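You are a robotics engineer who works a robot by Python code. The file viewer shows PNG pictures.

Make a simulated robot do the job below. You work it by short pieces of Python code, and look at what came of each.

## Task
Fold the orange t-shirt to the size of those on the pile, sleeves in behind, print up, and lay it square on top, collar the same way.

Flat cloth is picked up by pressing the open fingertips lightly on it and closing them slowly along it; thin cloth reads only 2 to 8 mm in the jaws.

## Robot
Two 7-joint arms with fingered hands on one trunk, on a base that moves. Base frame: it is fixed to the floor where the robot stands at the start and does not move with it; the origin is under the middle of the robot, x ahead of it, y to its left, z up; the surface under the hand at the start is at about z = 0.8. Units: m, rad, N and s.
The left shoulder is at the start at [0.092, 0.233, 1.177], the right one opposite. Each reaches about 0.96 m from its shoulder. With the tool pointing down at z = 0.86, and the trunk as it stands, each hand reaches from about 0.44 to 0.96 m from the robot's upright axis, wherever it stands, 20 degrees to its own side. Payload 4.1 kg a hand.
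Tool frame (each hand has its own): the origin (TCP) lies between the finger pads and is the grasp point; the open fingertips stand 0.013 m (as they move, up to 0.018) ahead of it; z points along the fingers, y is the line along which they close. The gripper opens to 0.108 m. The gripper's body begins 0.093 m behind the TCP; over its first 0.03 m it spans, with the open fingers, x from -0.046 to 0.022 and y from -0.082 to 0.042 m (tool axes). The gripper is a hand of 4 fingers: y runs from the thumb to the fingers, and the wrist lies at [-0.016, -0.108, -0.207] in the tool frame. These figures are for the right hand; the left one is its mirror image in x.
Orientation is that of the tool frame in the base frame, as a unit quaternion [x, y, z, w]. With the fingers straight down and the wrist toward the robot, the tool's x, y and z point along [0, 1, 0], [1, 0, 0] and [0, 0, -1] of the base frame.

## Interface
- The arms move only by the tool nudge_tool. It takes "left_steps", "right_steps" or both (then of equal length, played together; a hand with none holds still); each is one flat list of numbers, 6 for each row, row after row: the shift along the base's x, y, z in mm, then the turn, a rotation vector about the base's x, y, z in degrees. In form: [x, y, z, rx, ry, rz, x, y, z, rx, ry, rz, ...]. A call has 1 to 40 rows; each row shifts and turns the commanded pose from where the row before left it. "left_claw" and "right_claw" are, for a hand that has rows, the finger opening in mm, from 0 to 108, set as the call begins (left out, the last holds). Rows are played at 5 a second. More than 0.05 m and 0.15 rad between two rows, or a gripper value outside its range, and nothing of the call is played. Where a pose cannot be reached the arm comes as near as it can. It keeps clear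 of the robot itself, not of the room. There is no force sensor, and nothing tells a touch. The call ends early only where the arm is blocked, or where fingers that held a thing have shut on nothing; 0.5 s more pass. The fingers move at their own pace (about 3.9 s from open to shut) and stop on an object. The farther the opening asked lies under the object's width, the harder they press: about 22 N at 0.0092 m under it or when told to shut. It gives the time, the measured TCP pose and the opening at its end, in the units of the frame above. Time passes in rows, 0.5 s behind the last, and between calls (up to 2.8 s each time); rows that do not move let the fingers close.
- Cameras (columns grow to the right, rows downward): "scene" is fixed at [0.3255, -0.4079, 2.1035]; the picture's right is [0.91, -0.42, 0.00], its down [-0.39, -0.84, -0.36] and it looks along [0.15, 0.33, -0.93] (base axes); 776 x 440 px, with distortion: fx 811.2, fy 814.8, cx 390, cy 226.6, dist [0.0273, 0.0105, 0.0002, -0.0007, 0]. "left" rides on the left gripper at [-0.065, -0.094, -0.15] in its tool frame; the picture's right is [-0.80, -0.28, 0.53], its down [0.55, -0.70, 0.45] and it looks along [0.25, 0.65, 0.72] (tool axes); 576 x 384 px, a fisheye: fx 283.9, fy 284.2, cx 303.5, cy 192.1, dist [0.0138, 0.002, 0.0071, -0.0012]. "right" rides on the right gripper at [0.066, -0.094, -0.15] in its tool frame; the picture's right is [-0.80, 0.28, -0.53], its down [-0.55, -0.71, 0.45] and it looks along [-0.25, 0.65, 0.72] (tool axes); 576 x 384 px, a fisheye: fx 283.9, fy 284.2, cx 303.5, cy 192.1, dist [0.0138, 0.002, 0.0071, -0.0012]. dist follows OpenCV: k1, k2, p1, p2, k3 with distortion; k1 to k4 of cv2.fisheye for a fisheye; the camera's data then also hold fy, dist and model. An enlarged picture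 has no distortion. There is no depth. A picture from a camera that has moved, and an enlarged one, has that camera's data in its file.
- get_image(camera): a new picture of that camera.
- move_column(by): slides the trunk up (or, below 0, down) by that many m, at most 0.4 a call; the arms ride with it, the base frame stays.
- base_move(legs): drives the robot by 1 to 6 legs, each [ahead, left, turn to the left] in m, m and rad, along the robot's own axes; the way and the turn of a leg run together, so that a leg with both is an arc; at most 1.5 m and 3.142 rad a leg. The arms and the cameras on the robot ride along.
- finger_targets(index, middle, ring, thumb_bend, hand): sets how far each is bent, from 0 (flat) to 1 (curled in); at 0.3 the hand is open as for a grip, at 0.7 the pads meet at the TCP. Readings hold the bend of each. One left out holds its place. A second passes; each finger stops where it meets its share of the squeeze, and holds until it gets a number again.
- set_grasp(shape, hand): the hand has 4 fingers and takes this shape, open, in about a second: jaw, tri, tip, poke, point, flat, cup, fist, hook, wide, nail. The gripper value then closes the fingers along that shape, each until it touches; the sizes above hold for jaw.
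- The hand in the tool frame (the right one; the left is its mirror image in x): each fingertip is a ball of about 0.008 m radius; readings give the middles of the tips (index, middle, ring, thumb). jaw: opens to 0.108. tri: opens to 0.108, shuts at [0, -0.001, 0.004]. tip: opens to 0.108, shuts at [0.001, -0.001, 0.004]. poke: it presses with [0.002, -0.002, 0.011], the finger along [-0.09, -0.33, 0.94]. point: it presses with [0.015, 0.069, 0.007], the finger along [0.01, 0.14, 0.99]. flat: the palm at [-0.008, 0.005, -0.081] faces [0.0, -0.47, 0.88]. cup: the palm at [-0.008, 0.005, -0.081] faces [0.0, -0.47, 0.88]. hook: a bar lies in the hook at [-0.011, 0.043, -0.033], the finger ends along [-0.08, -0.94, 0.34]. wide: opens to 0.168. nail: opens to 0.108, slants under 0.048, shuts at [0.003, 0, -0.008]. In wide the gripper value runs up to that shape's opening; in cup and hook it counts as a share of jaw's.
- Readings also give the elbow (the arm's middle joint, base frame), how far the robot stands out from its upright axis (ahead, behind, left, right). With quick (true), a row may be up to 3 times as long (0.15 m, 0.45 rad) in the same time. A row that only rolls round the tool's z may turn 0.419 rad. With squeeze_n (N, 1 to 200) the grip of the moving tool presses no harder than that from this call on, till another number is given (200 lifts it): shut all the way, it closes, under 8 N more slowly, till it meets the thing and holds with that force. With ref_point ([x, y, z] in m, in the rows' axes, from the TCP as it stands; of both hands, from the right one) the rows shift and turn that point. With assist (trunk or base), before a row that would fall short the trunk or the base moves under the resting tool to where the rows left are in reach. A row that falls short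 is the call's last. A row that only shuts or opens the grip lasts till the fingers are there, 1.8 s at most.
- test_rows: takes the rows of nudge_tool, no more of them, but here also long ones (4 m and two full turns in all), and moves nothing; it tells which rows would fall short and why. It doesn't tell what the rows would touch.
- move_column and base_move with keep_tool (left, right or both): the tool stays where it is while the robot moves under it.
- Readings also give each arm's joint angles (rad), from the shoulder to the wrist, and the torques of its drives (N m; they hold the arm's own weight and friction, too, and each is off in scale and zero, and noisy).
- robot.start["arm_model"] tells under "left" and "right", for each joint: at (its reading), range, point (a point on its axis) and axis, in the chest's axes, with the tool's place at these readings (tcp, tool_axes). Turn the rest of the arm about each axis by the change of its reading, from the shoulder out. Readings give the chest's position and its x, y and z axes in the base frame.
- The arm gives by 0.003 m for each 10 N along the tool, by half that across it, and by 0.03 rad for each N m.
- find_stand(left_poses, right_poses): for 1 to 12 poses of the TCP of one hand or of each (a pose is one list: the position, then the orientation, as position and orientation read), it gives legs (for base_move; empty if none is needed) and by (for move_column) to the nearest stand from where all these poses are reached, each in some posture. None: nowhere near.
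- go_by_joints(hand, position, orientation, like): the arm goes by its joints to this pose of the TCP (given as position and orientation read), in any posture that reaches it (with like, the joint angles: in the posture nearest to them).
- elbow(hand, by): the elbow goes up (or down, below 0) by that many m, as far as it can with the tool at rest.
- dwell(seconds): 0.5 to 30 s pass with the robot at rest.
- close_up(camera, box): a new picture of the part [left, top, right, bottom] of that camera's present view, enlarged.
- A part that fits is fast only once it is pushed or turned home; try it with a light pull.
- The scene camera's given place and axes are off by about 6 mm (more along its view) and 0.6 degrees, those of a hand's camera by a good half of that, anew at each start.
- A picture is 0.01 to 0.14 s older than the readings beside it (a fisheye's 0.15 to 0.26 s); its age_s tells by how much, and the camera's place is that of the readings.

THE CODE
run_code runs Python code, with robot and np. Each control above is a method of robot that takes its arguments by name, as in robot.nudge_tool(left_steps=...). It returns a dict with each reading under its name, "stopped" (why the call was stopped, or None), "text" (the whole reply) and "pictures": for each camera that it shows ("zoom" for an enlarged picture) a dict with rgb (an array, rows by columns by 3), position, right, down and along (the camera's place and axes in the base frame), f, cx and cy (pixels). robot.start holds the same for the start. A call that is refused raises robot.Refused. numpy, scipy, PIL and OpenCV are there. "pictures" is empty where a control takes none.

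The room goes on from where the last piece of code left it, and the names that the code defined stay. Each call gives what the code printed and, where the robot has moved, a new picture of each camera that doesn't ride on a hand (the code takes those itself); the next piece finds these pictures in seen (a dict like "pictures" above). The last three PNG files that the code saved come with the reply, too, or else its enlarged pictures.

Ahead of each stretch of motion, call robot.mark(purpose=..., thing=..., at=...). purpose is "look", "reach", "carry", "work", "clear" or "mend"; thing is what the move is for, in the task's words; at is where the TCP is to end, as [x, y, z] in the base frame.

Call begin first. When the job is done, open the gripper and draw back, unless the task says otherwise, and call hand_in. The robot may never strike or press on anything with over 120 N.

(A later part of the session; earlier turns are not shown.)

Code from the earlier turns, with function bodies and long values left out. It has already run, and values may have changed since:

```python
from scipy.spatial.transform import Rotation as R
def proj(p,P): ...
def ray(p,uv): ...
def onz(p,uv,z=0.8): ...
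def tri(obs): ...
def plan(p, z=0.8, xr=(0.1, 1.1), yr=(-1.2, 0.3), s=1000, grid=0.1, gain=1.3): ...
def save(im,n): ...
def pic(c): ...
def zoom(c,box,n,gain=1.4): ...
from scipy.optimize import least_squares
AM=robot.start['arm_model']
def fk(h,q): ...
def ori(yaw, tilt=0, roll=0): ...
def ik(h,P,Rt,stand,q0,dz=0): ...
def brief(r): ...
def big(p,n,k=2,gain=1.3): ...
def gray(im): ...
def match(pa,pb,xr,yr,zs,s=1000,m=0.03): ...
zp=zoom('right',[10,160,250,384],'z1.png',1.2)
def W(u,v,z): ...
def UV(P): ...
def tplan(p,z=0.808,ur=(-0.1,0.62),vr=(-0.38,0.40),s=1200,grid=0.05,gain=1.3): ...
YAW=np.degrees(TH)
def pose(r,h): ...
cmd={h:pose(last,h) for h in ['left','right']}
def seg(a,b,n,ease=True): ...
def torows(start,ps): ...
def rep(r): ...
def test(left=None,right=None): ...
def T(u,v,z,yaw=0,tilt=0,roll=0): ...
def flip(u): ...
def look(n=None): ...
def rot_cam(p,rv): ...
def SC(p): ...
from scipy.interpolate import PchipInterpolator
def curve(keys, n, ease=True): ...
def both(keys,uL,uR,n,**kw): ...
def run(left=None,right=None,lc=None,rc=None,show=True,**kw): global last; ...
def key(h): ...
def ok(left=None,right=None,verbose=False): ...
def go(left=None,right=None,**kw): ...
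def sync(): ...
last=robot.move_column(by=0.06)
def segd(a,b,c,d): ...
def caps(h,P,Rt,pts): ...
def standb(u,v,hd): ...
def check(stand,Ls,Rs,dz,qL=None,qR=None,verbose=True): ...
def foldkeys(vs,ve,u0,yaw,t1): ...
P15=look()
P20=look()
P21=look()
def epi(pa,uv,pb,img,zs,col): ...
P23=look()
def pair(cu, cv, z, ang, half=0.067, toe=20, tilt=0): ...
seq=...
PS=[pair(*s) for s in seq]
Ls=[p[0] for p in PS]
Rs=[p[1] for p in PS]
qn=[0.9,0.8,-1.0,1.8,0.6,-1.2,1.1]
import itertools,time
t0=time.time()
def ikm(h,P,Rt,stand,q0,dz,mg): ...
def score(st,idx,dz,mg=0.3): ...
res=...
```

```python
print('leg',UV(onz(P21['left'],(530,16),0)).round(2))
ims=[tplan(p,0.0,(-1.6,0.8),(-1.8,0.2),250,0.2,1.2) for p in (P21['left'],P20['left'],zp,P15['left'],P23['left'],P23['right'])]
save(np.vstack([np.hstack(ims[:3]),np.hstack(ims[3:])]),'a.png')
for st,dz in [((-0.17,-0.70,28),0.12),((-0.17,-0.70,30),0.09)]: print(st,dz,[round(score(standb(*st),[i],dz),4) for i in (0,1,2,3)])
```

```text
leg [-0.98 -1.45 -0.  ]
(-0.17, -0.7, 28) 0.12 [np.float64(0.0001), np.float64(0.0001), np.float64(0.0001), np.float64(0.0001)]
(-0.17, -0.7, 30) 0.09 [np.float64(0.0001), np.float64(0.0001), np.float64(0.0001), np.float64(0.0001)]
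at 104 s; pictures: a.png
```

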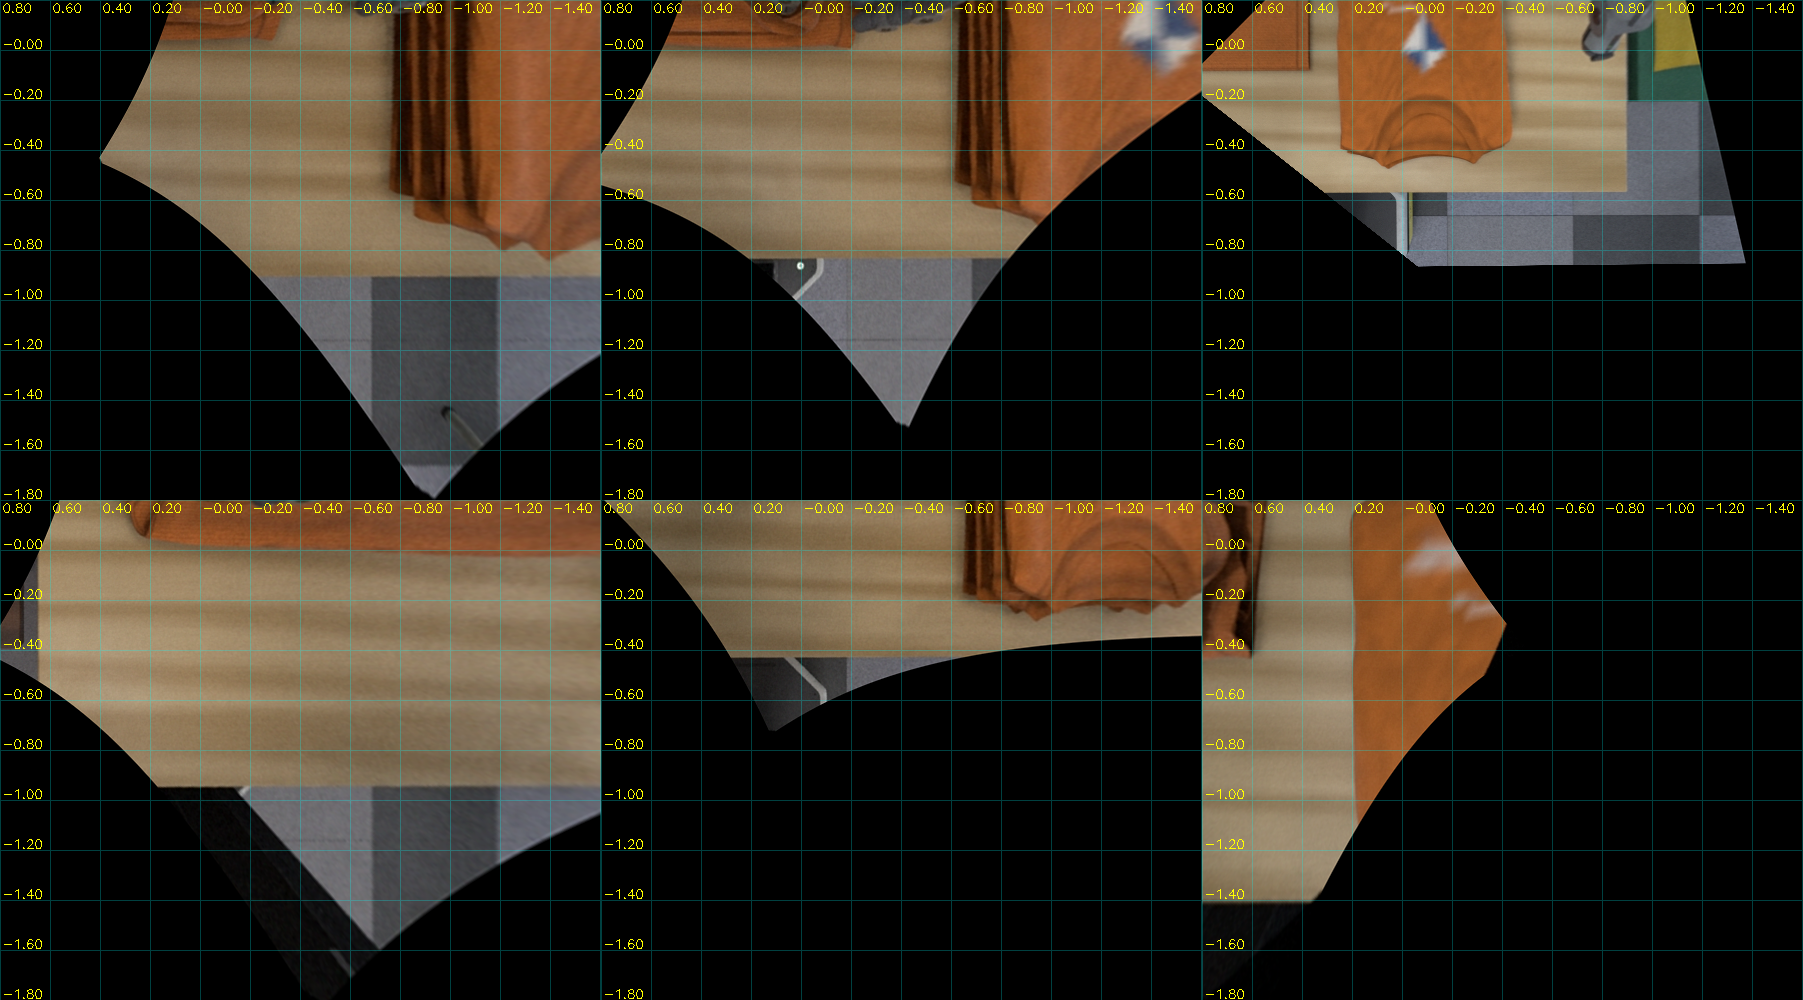

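```python
sA=(-0.16,-0.68,29); sB=(-0.155,-0.84,0)
sc=[round(score(standb(*sA),[i],0.14),4) for i in (0,1,2,3)]+[round(score(standb(*sB),[i],0.14),4) for i in (5,6,7,8,9)]
print(sc)
def leg_to(u,v,hd):
    x,y,th=last['robot x, y, heading']; tx,ty,thd=standb(u,v,hd); dth=np.radians(thd)-th
    d=np.array([tx-x,ty-y]); a=th+dth/2; k=1 if abs(dth)<1e-4 else (dth/2)/np.sin(dth/2)
    return [float(k*(d[0]*np.cos(a)+d[1]*np.sin(a))),float(k*(-d[0]*np.sin(a)+d[1]*np.cos(a))),float(dth)]
print(leg_to(*sA))
assert max(sc[:4])<0.002
robot.mark(purpose='reach',thing='folded orange t-shirt, collar end',at=list(W(0.06,-0.005,0.88)))
last=robot.move_column(by=0.08); sync(); rep(last)
last=robot.base_move(legs=[leg_to(*sA)]); sync(); rep(last); print(last['stopped'],last['robot x, y, heading'],UV(np.r_[last['robot x, y, heading'][:2],0]),np.degrees(last['robot x, y, heading'][2])-YAW)
P24=look()
save(np.hstack([tplan(P24['right'],0.82,(-0.05,0.33),(-0.22,0.12),1400,0.025),tplan(SC(P24['scene']),0.82,(0.05,0.33),(-0.22,0.12),1400,0.025)]),'a.png')
```

```text
[np.float64(0.0001), np.float64(0.0001), np.float64(0.0001), np.float64(0.0001), np.float64(0.0), np.float64(0.0), np.float64(0.0), np.float64(0.0), np.float64(0.0)]
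[-0.1575189490391761, -0.3587025609448198, 0.5037177646907469]
t105.3 left uvz [ 0.1597 -0.1992  1.0203] err mm [0. 0. 0.] rot [0. 0. 0.] w 0.044 bend [0.54, 0.54, 0.54, 0.54] tq [15.63, 0.79, 6.41, 4.47, -1.22, 0.35, 0.08]
t105.3 right uvz [-0.0048 -0.042   0.9166] err mm [0. 0. 0.] rot [0. 0. 0.] w 0.0452 bend [0.54, 0.54, 0.54, 0.52] tq [18.48, 13.1, 11.62, 2.15, 0.01, 0.16, 0.19]
t108.2 left uvz [-0.019  -0.2828  1.021 ] err mm [0. 0. 0.] rot [0. 0. 0.] w 0.044 bend [0.54, 0.54, 0.54, 0.54] tq [15.09, 1.62, 6.16, 4.18, -1.4, 0.61, 0.08]
t108.2 right uvz [-0.0907 -0.0673  0.9172] err mm [0. 0. 0.] rot [0. 0. 0.] w 0.0452 bend [0.54, 0.54, 0.54, 0.52] tq [18.85, 12.3, 11.27, 1.68, -0.18, 0.13, 0.19]
None [-0.1801, -0.4982, 0.369] [-0.15467199 -0.68548291  0.        ] 28.042142640327377
at 108 s; pictures: scene, r.png, l.png, a.png
```

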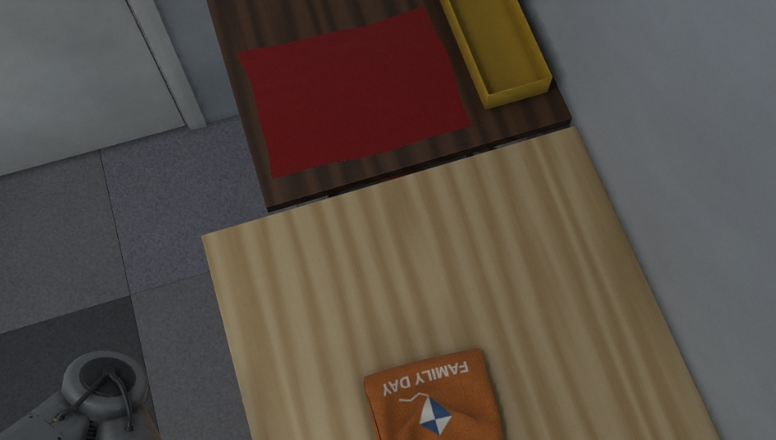

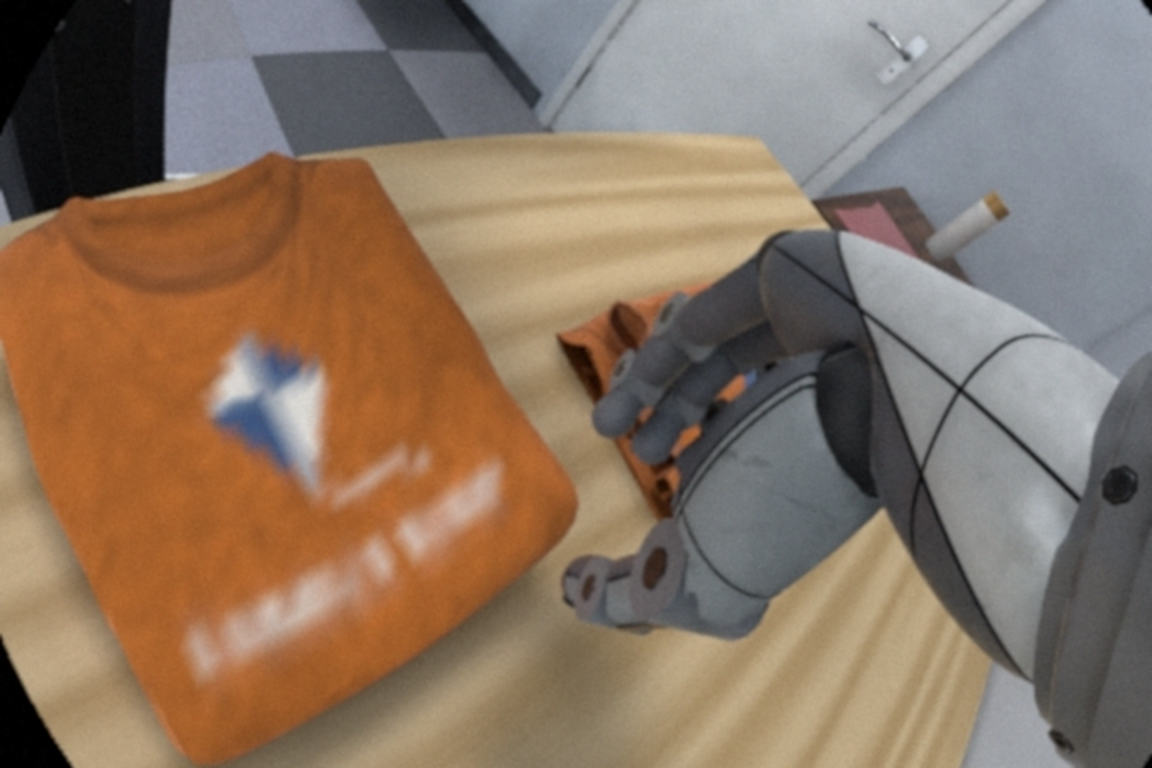

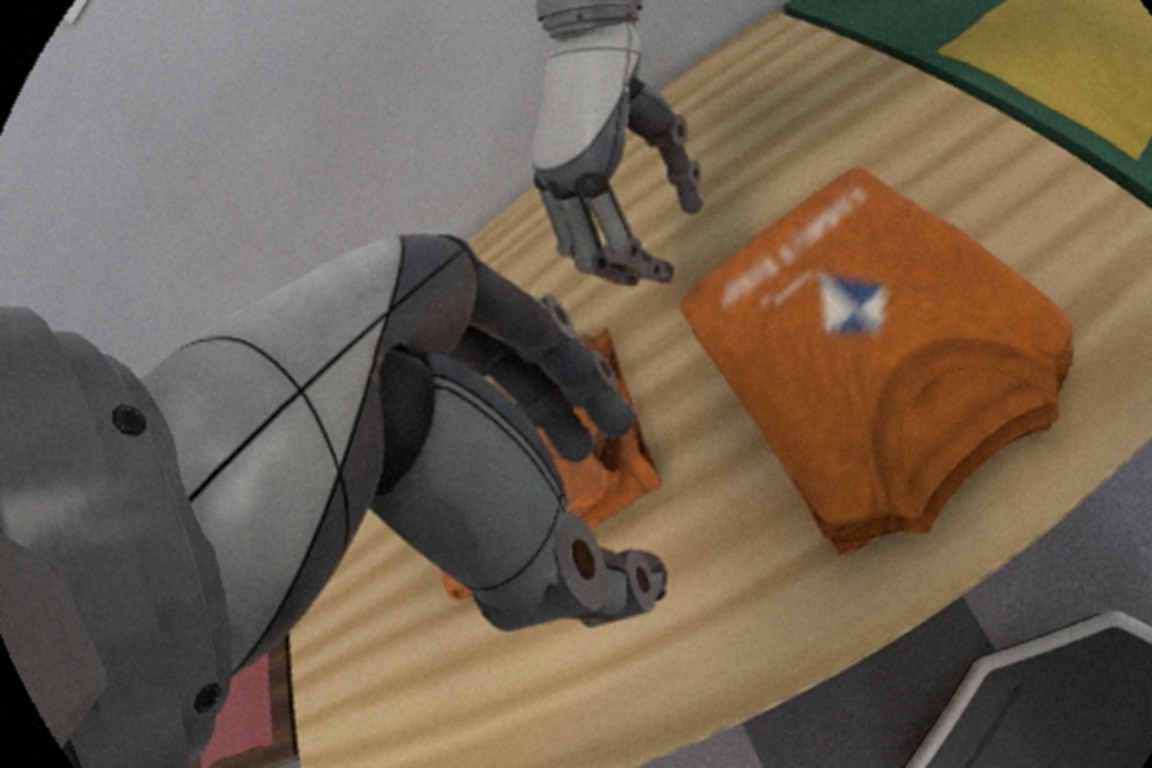

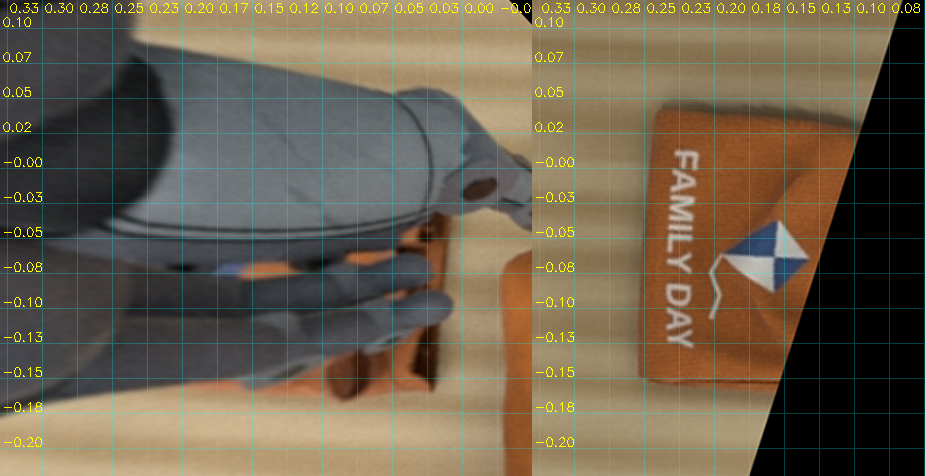

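```python
A,B=P24['left'],P24['right']
for n,(a,b) in {'kite centre':((427,151.5),(132,197)),'kite bottom':((410,136),(160,250)),'collar tip L':((464,266),(137,77)),'collar tip R':((529,211),(37,99)),'far L corner':((341,152),(288,253)),'far R corner':((429,84),(100,382))}.items():
    X,e=tri([(A,a),(B,b)]); print(n,UV(X).round(3),e)
save(np.hstack([tplan(p,0.862,(-0.3,0.0),(-0.35,0.0),2000,0.025,1.1) for p in (A,B)]),'a.png')
print(key('left'),key('right'))
aL=curve([key('left'),(0.02,-0.22,0.97,30,0),(0.055,-0.15,0.91,60,0),(0.06,-0.14,0.885,66,0)],14)
aR=curve([key('right'),(-0.03,-0.03,0.92,115,0),(0.035,-0.008,0.905,108,0),(0.05,-0.005,0.885,106,0)],14)
ok(aL,aR,True)
```

```text
kite centre [-0.16  -0.166  0.863] [array([-0.5,  0.2]), array([-0.9, -0. ])]
kite bottom [-0.158 -0.122  0.856] [array([-1.5,  0.3]), array([-2.9,  0.1])]
collar tip L [-0.108 -0.308  0.847] [array([-3.7,  0.8]), array([-3.7, -0.5])]
collar tip R [-0.213 -0.305  0.846] [array([ 0.8, -0.5]), array([1.1, 0.2])]
far L corner [-0.063 -0.07   0.86 ] [array([-1.6, -0.2]), array([-2.7,  0.2])]
far R corner [-0.243 -0.062  0.857] [array([-0.8,  0.4]), array([-2.1,  0.4])]
(np.float64(-0.019008089527070504), np.float64(-0.2827643940324363), np.float64(1.021), np.float64(-2.108890667641978), np.float64(-0.08719415060885632), np.float64(0.07445914479670465)) (np.float64(-0.09074073441566663), np.float64(-0.06728602468347684), np.float64(0.9172), np.float64(120.55435208060352), np.float64(0.4068401124722235), np.float64(0.2659538339058648))
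every row is in reach
left fingertips at the last pose, as now bent (base frame): [[0.409, -0.329, 0.881], [0.394, -0.319, 0.881], [0.378, -0.309, 0.885], [0.369, -0.374, 0.882]]
right fingertips at the last pose, as now bent (base frame): [[0.506, -0.349, 0.881], [0.525, -0.345, 0.881], [0.542, -0.342, 0.885], [0.527, -0.406, 0.882]]
at 108 s; pictures: scene, a.png
```

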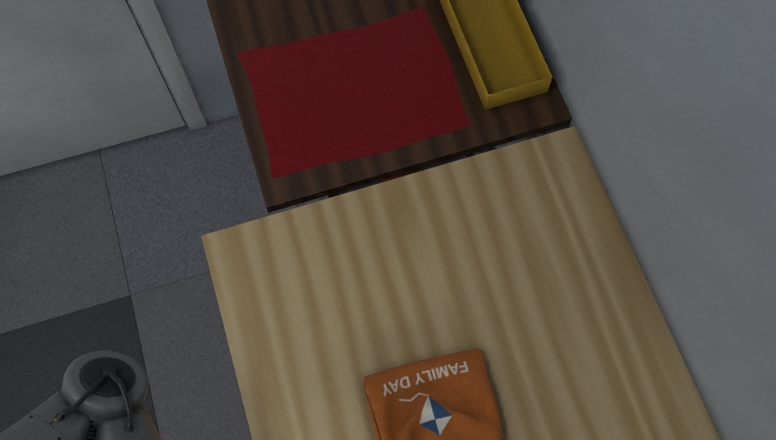

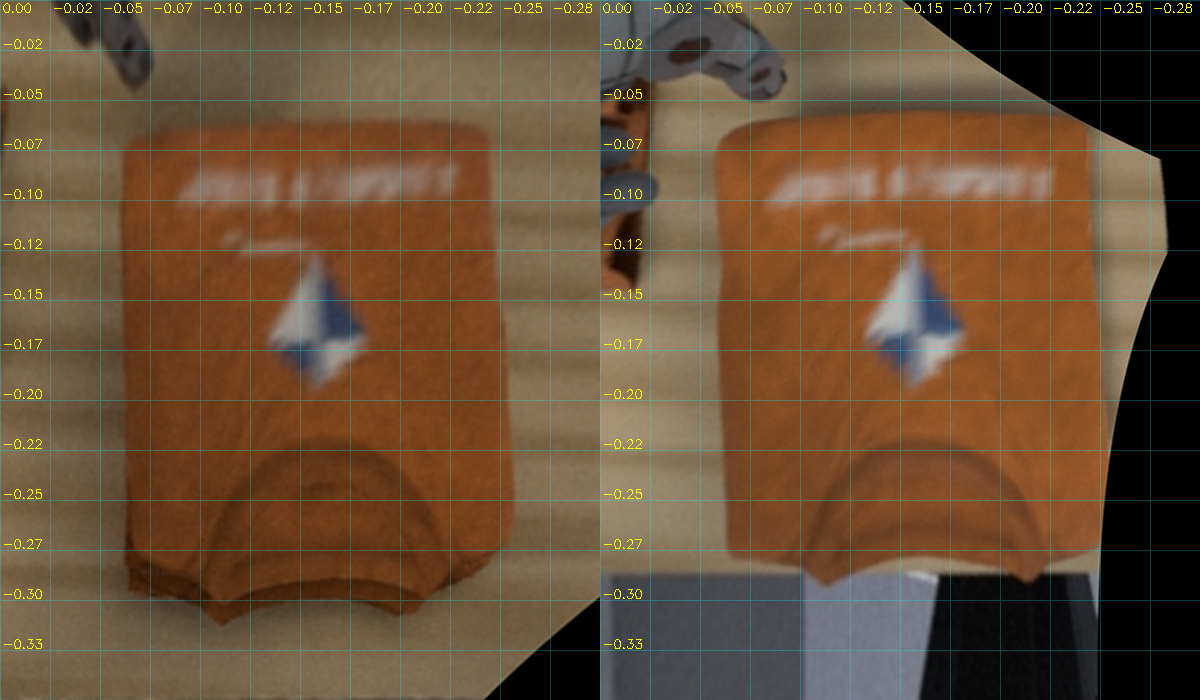

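```python
r=go(left=aL,right=aR,lc=54,rc=54)
print(r['left_joint angles'],r['right_joint angles'])
P25=look()
save(np.hstack([tplan(P25[c],0.82,(-0.03,0.3),(-0.22,0.1),2000,0.025) for c in('left','right')]),'a.png')
```

```text
t111.6 left uvz [ 0.0613 -0.1411  0.8847] err mm [-0.9  1.4 -0.3] rot [ 0.   0.1 -0.1] w 0.0525 bend [0.5, 0.5, 0.5, 0.51] tq [19.84, 1.95, 7.2, 4.15, -1.62, -0.43, -0.02]
t111.6 right uvz [ 0.0507 -0.0053  0.8848] err mm [-0.2  0.8 -0.2] rot [-0.1 -0.   0.2] w 0.0525 bend [0.51, 0.5, 0.5, 0.52] tq [22.47, 10.18, 10.58, 2.81, -0.31, 0.39, 0.17]
[1.018, 0.171, -1.396, 1.6, 0.489, -1.911, 2.201] [0.909, 0.675, -0.932, 1.396, 1.513, -1.028, -0.712]
at 112 s; pictures: scene, r.png, l.png, a.png
```

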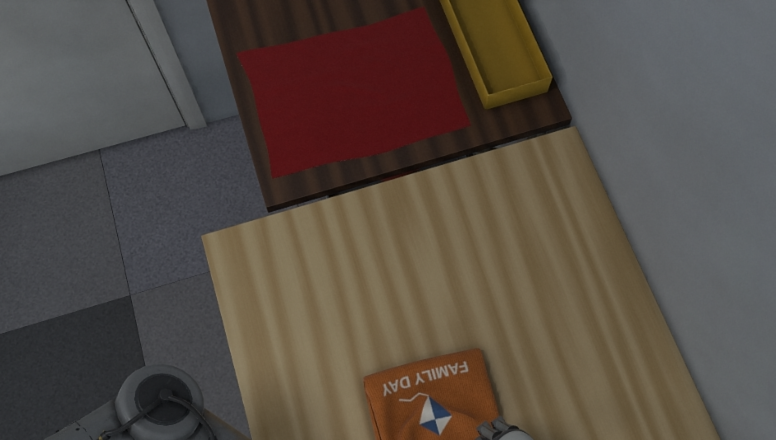

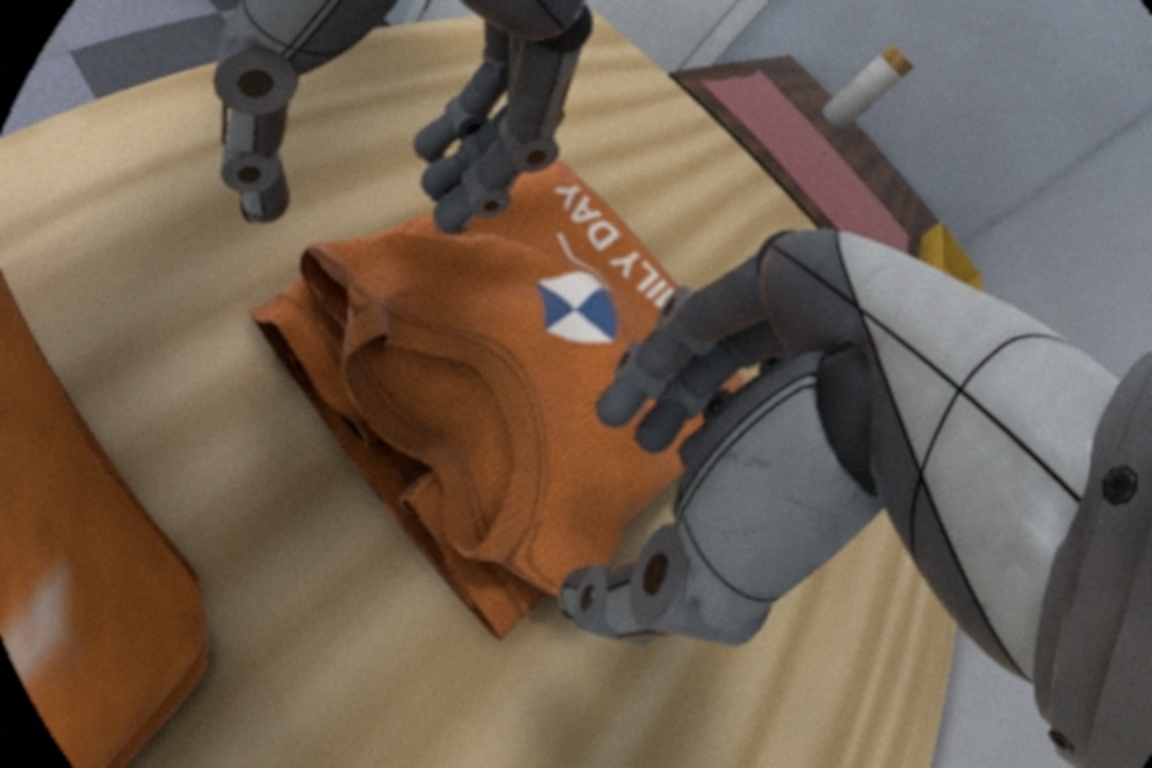

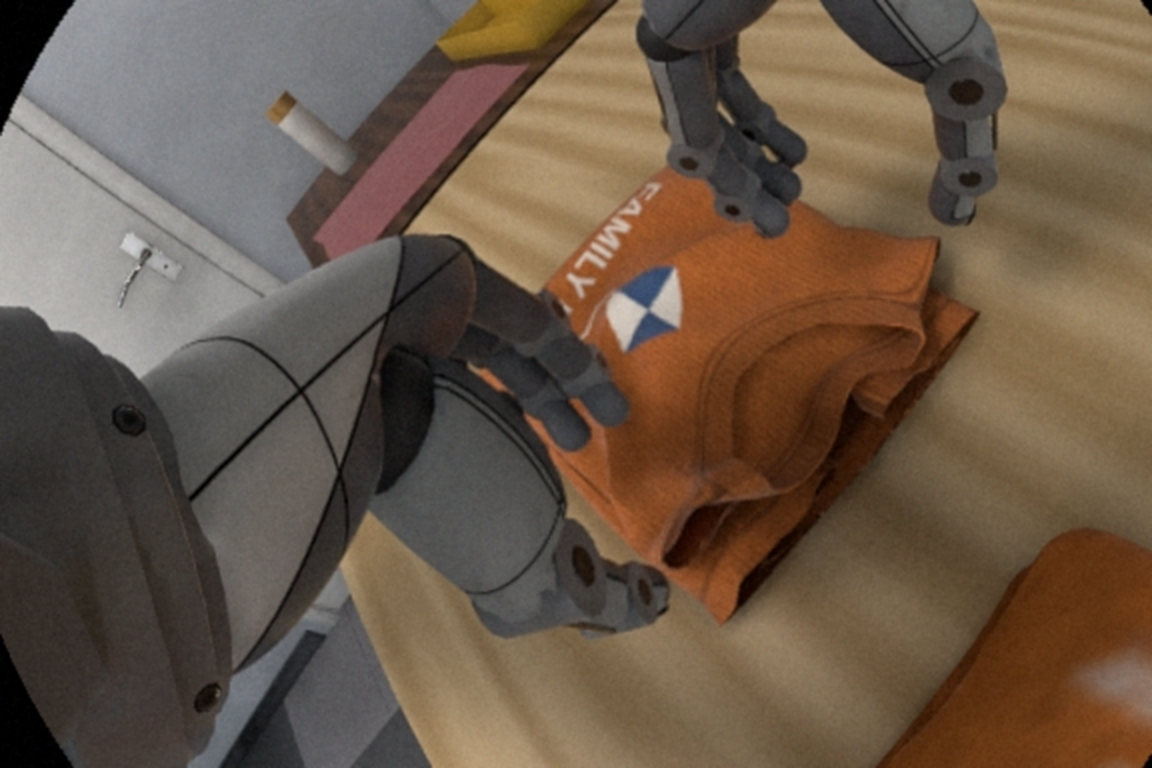

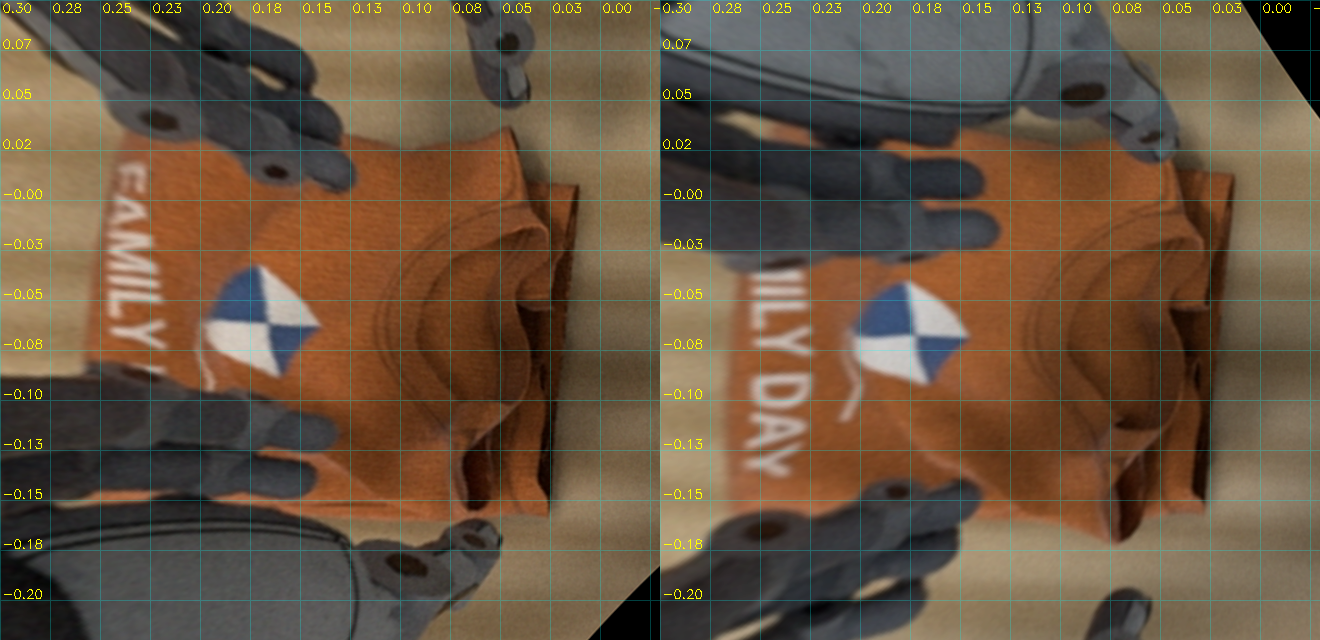

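```python
A,B=P25['left'],P25['right']
for n,(a,b) in {'hem near':((362,312),(126,157.5)),'hem far':((489,156.5),(251,319)),'near shoulder':((330,280),(153,124)),'far neck seam':((460,153),(254,282)),'far tip':((461,170),(234,278)),'kite centre':((323.5,154),(287,155)),'kite top':((340,165),(279,169)),'near neck':((350,240),(178,155))}.items():
    X,e=tri([(A,a),(B,b)]); print(n,UV(X).round(3),e)
z=zoom('left',[310,90,510,320],'z1.png',1.5); z2=zoom('right',[110,100,310,330],'z2.png',1.5)
```

```text
hem near [ 0.03  -0.159  0.811] [array([-1.4, -1.4]), array([-1.5,  1.1])]
hem far [0.018 0.018 0.802] [array([-1.7, -1.3]), array([-1.7,  1.4])]
near shoulder [ 0.048 -0.149  0.856] [array([-1.2, -1.2]), array([-1.2,  0.9])]
far neck seam [ 0.034 -0.006  0.83 ] [array([-1.7, -1.3]), array([-1.7,  1.4])]
far tip [ 0.025 -0.02   0.829] [array([-1.3, -1. ]), array([-1.3,  1.1])]
kite centre [ 0.153 -0.065  0.836] [array([-1.1, -1. ]), array([-1.1,  0.9])]
kite top [ 0.146 -0.061  0.816] [array([-2.6, -2.6]), array([-3. ,  2.2])]
near neck [ 0.054 -0.118  0.851] [array([2.6, 1.9]), array([ 2.2, -2.1])]
at 112 s; pictures: z1.png, z2.png
```

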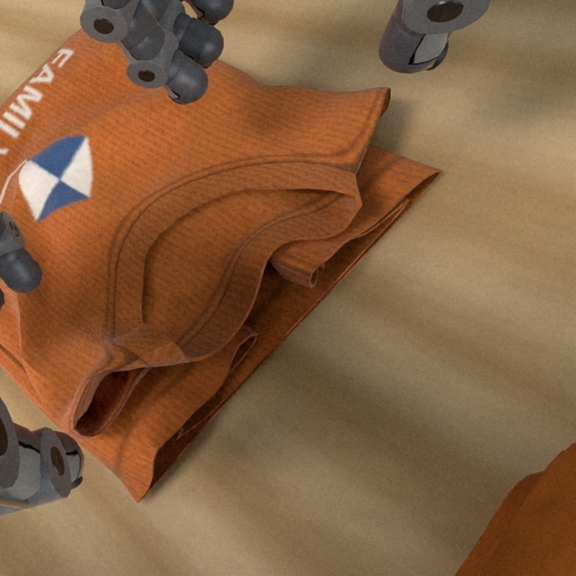

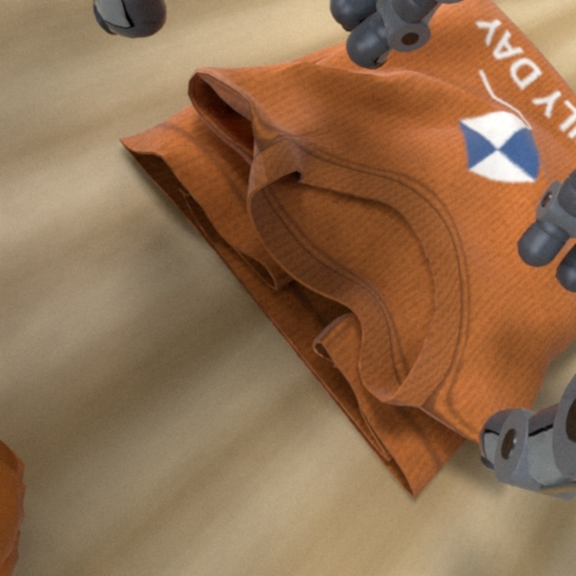

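```python
robot.mark(purpose='reach',thing='folded orange t-shirt, collar corners',at=list(W(0.065,-0.136,0.814)))
r=go(left=curve([key('left'),(0.063,-0.136,0.85,67,3.5),(0.065,-0.136,0.826,67,3.5),(0.065,-0.136,0.8145,67,3.5)],9),right=curve([key('right'),(0.056,-0.004,0.85,105,3.5),(0.058,-0.004,0.826,105,3.5),(0.058,-0.004,0.8145,105,3.5)],9))
print(r['left_fingertips'],r['right_fingertips'])
P26=look()
```

```text
t113.8 left uvz [ 0.0659 -0.1364  0.8174] err mm [-0.3  0.9  2.9] rot [ 0.3 -0.3 -0. ] w 0.0527 bend [0.5, 0.5, 0.5, 0.51] tq [17.17, 0.24, 5.55, 2.35, -0.16, 0.0, 0.0]
t113.8 right uvz [ 0.0596 -0.0047  0.8182] err mm [-0.5  1.6  3.7] rot [ 0.5 -0.1  0.2] w 0.0525 bend [0.51, 0.51, 0.5, 0.5] tq [17.17, 8.56, 6.33, 1.2, -0.41, -0.37, 0.03]
[[-0.0093, 0.0342, 0.0042], [0.0099, 0.0354, 0.0037], [0.0273, 0.0355, -0.0006], [0.0024, -0.0353, 0.0031]] [[0.0093, 0.0342, 0.0046], [-0.009, 0.0345, 0.0046], [-0.0279, 0.0358, -0.0004], [-0.0032, -0.0348, 0.0028]]
at 114 s; pictures: scene, r.png, l.png
```

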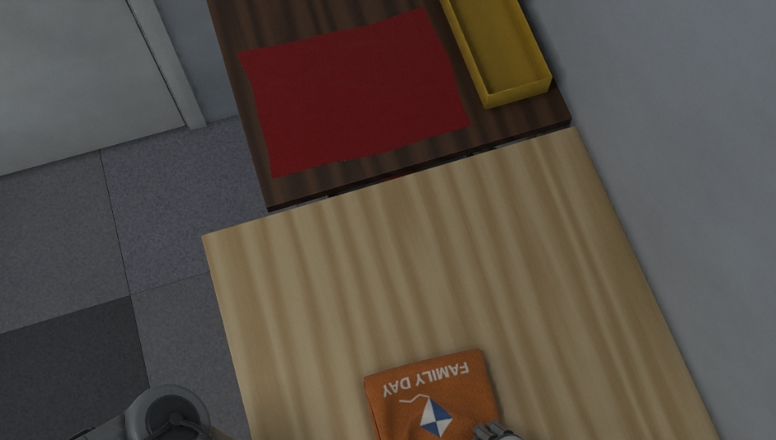

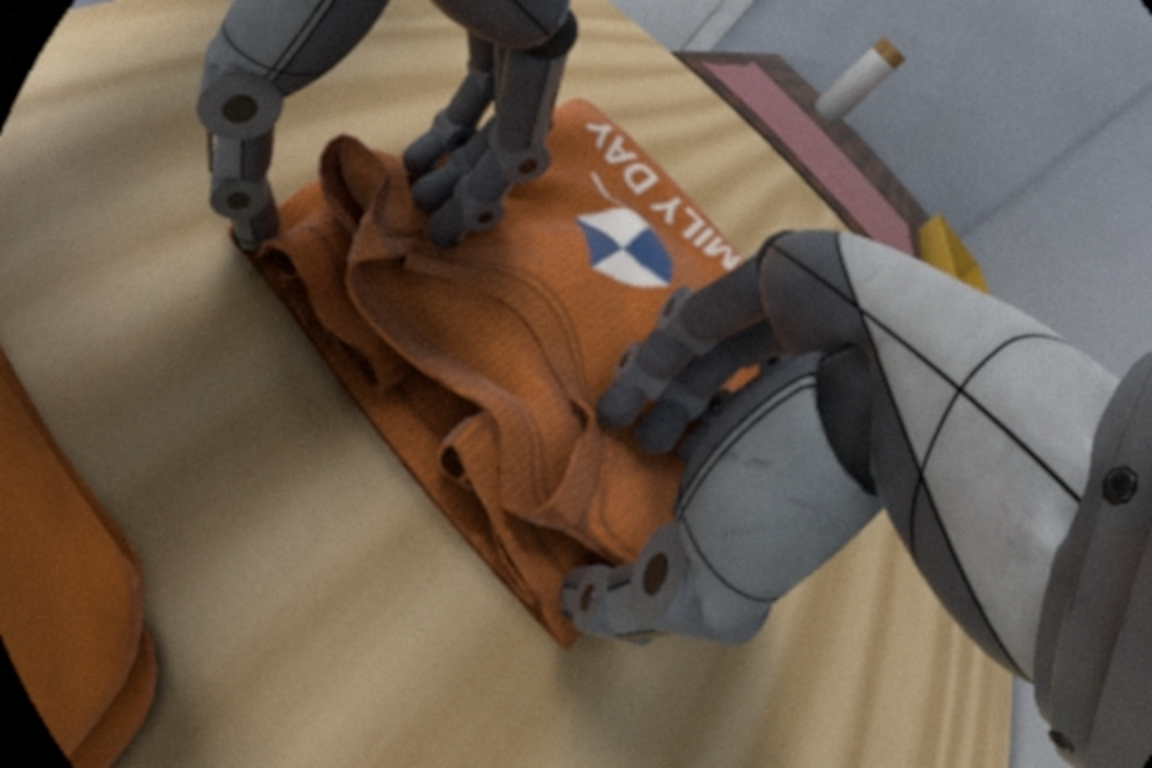

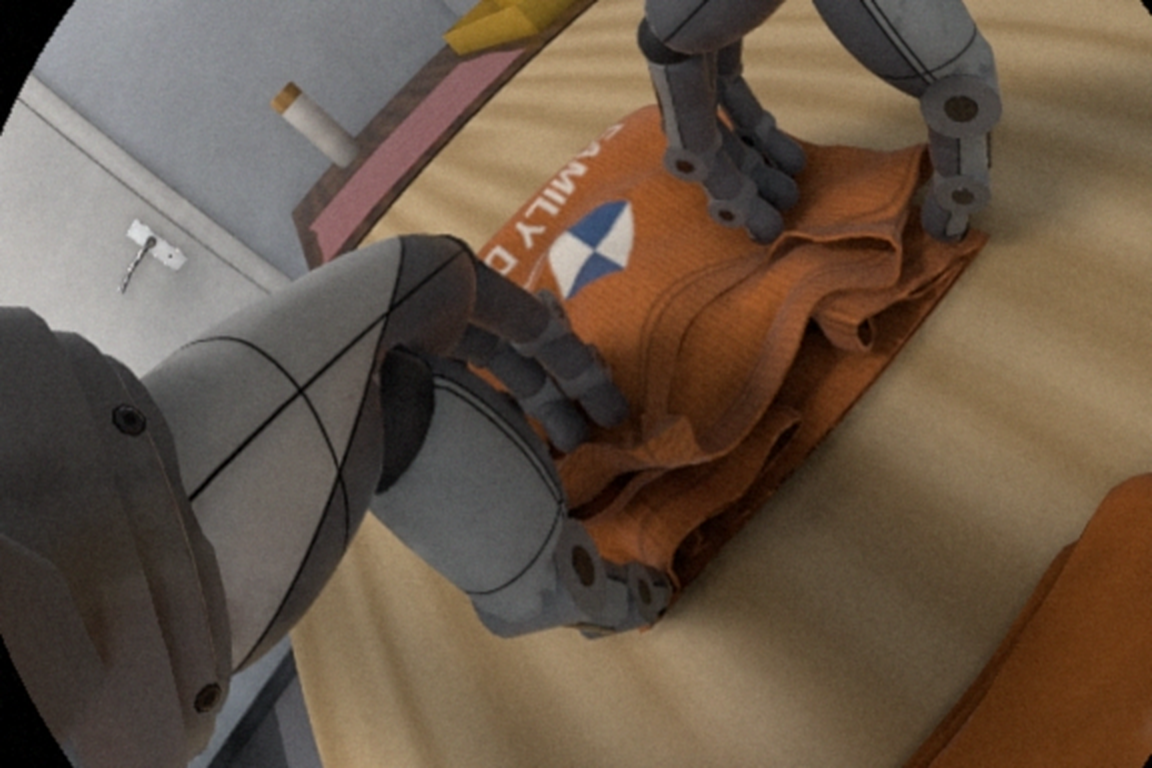

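```python
robot.mark(purpose='work',thing='folded orange t-shirt, pinch all layers at the collar corners',at=list(W(0.065,-0.136,0.8145)))
r=go(left=seg(cmd['left'],T(0.065,-0.136,0.8142,67,3.0),11,False),right=seg(cmd['right'],T(0.058,-0.004,0.8145,105,3.0),11,False),lc=0,rc=0)
print(r['left_fingertips'],r['right_fingertips'])
P27=look(); big(P27['right'],'z1.png')
robot.mark(purpose='carry',thing='folded orange t-shirt, onto the pile',at=list(W(-0.225,-0.245,0.885)))
r=go(left=curve([key('left'),(0.075,-0.137,0.87,67,3)],6),right=curve([key('right'),(0.068,-0.004,0.87,105,3)],6))
print(r['left_fingertips'],r['right_fingertips'])
P28=look()
```

```text
t119.3 left uvz [ 0.0672 -0.136   0.8182] err mm [0.3 2.1 4. ] rot [ 0.2 -0.5 -0. ] w 0.01 bend [0.63, 0.64, 0.68, 0.72] tq [15.65, -0.38, 3.86, 1.9, 0.41, 0.31, 0.0]
t119.3 right uvz [ 0.0602 -0.0052  0.8189] err mm [-0.9  2.3  4.4] rot [0.2 0.  0.4] w 0.0065 bend [0.64, 0.64, 0.68, 0.7] tq [18.33, 10.34, 6.56, 0.21, -1.03, -0.21, 0.04]
[[-0.0095, 0.0169, 0.004], [0.0097, 0.0153, 0.0046], [0.0278, 0.0107, 0.0006], [-0.002, -0.0017, 0.0013]] [[0.0088, 0.0164, 0.004], [-0.0105, 0.0152, 0.0027], [-0.0269, 0.0114, 0.0006], [0.0025, -0.0006, 0.0019]]
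t121.8 left uvz [ 0.0764 -0.1374  0.8705] err mm [-0.2  1.5  0.5] rot [-0.2 -0.1 -0. ] w 0.0095 bend [0.63, 0.65, 0.67, 0.72] tq [19.2, 1.94, 6.73, 2.67, -1.45, -0.59, 0.1]
t121.8 right uvz [ 0.0688 -0.0046  0.8694] err mm [-0.5  0.9 -0.6] rot [-0.2  0.1  0.3] w 0.0063 bend [0.64, 0.65, 0.67, 0.7] tq [23.66, 9.07, 10.87, 2.62, -0.14, 0.32, 0.14]
[[-0.0089, 0.0168, 0.0044], [0.0103, 0.0153, 0.0039], [0.028, 0.012, 0.0006], [-0.0024, -0.0024, 0.0027]] [[0.0088, 0.0164, 0.004], [-0.0105, 0.0152, 0.0027], [-0.0269, 0.0114, 0.0006], [0.0025, -0.0006, 0.0019]]
at 122 s; pictures: scene, z1.png, r.png, l.png
```

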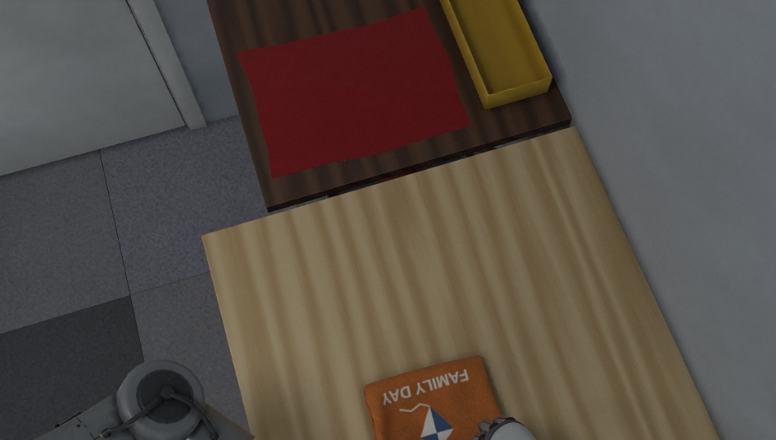

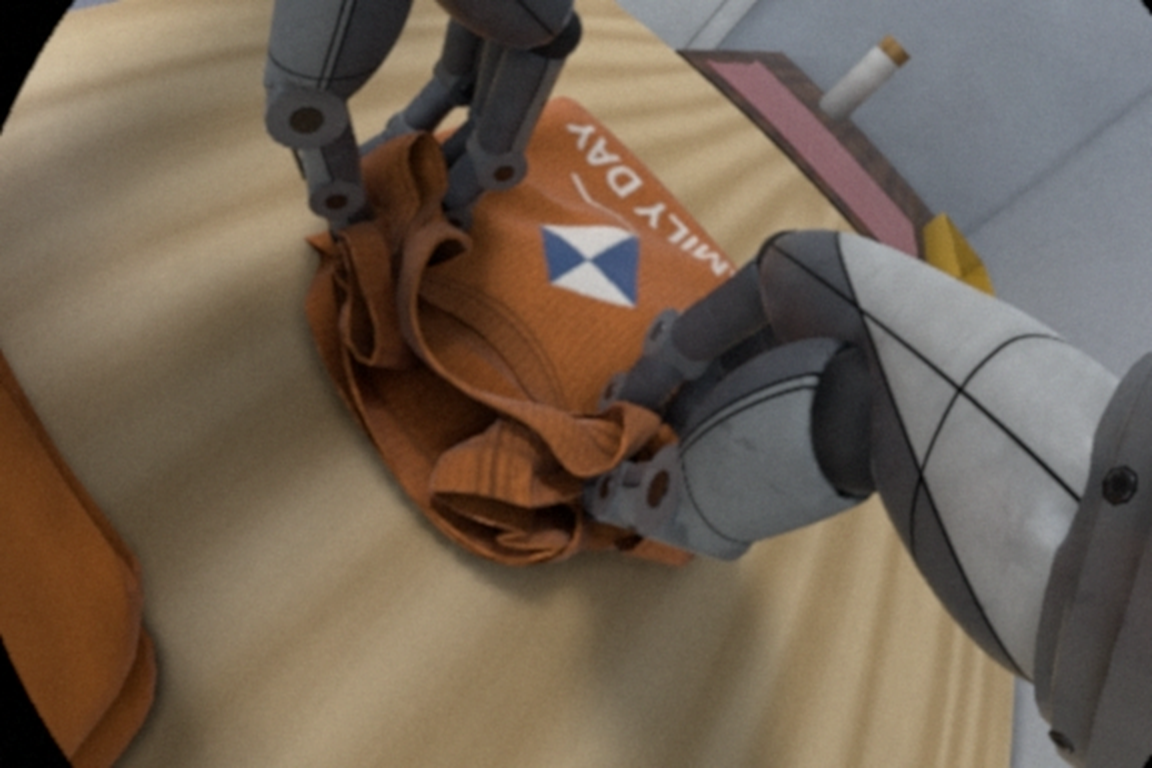

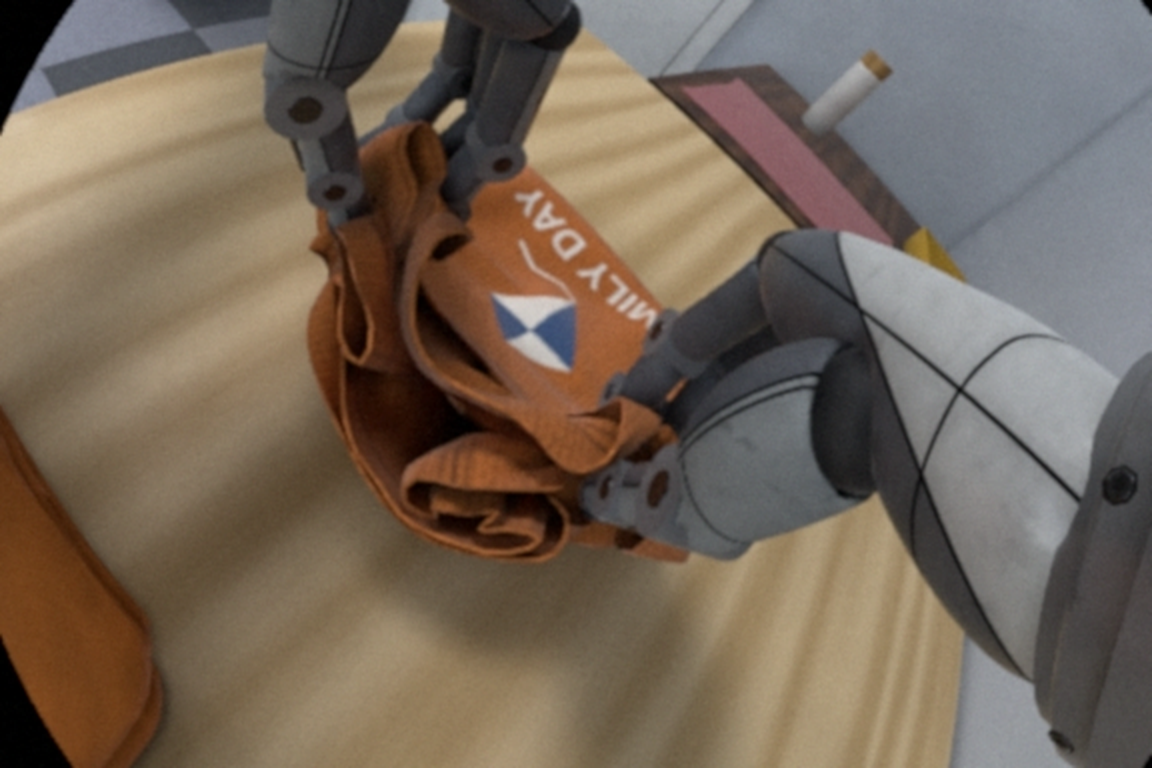

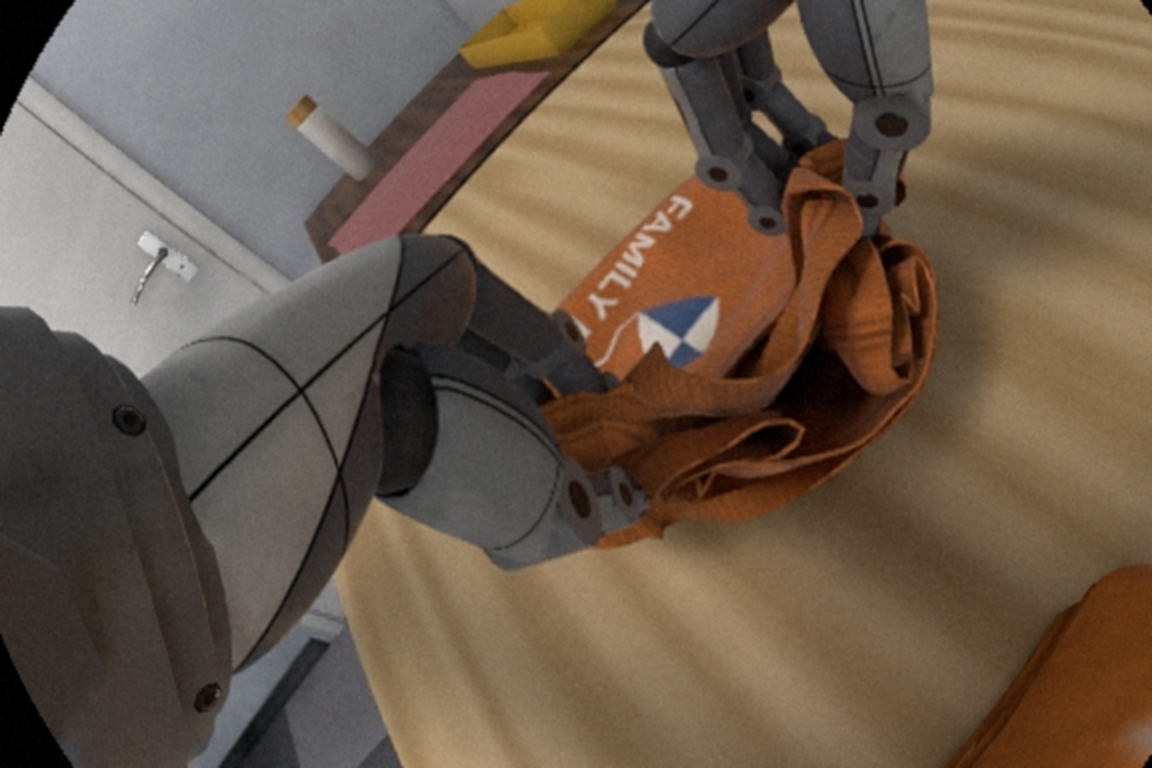

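```python
def paircurve(keys,n,ease=True):
    # keys: (cu,cv,z,ang,half,toe,tilt)
    K=np.array(keys,float)
    d=np.r_[0,np.cumsum(np.linalg.norm(np.diff(K[:,:3],axis=0),axis=1)+0.002*np.abs(np.diff(K[:,3]))+1e-6)]
    f=PchipInterpolator(d/d[-1],K); s=np.arange(1,n+1)/n
    if ease: s=0.5*s+0.25*(1-np.cos(np.pi*s))
    ps=[pair(*f(min(t,1))) for t in s]
    return dict(left=[p[0] for p in ps],right=[p[1] for p in ps])
k0=(0.0715,-0.0705,0.87,87,0.0666,19,3)
print([UV(p[0]) for p in pair(*k0)],key('left'),key('right'))
a=paircurve([k0,(0.12,-0.066,0.94,86,0.067,19,3),(0.165,-0.055,1.01,78,0.067,19,3),(0.195,-0.025,1.06,50,0.067,19,3),(0.205,-0.005,1.075,30,0.067,19,3)],24)
r=go(**a)
print(r['left_joint angles'],r['right_joint angles'])
P29=look()
z=zoom('scene',[400,240,640,440],'z1.png',1.5)
```

```text
[array([ 0.07498557, -0.13700873,  0.87      ]), array([ 0.06801443, -0.00399127,  0.87      ])] (np.float64(0.07500000000000002), np.float64(-0.137), np.float64(0.87), np.float64(67.0), np.float64(3.000000000000001), np.float64(0.0)) (np.float64(0.068), np.float64(-0.004000000000000012), np.float64(0.87), np.float64(105.00000000000001), np.float64(2.999999999999998), np.float64(0.0))
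t128.1 left uvz [ 0.264  -0.039   1.0753] err mm [-0.4  1.1  0.3] rot [ 0.1 -0.1  0.3] w 0.0095 bend [0.63, 0.65, 0.67, 0.72] tq [24.18, 8.72, 9.63, -1.76, -1.45, 0.3, 0.1]
t128.1 right uvz [0.1484 0.028  1.0748] err mm [-0.4  1.5 -0.2] rot [-0.  -0.   0.1] w 0.0065 bend [0.64, 0.65, 0.67, 0.7] tq [24.47, 8.91, 11.59, 1.57, -1.18, 0.39, 0.12]
[1.412, 0.771, -1.428, 1.662, 0.911, -0.984, 1.133] [1.134, 0.621, -0.953, 1.602, 0.801, -1.227, 0.768]
at 128 s; pictures: scene, r.png, l.png, z1.png
```

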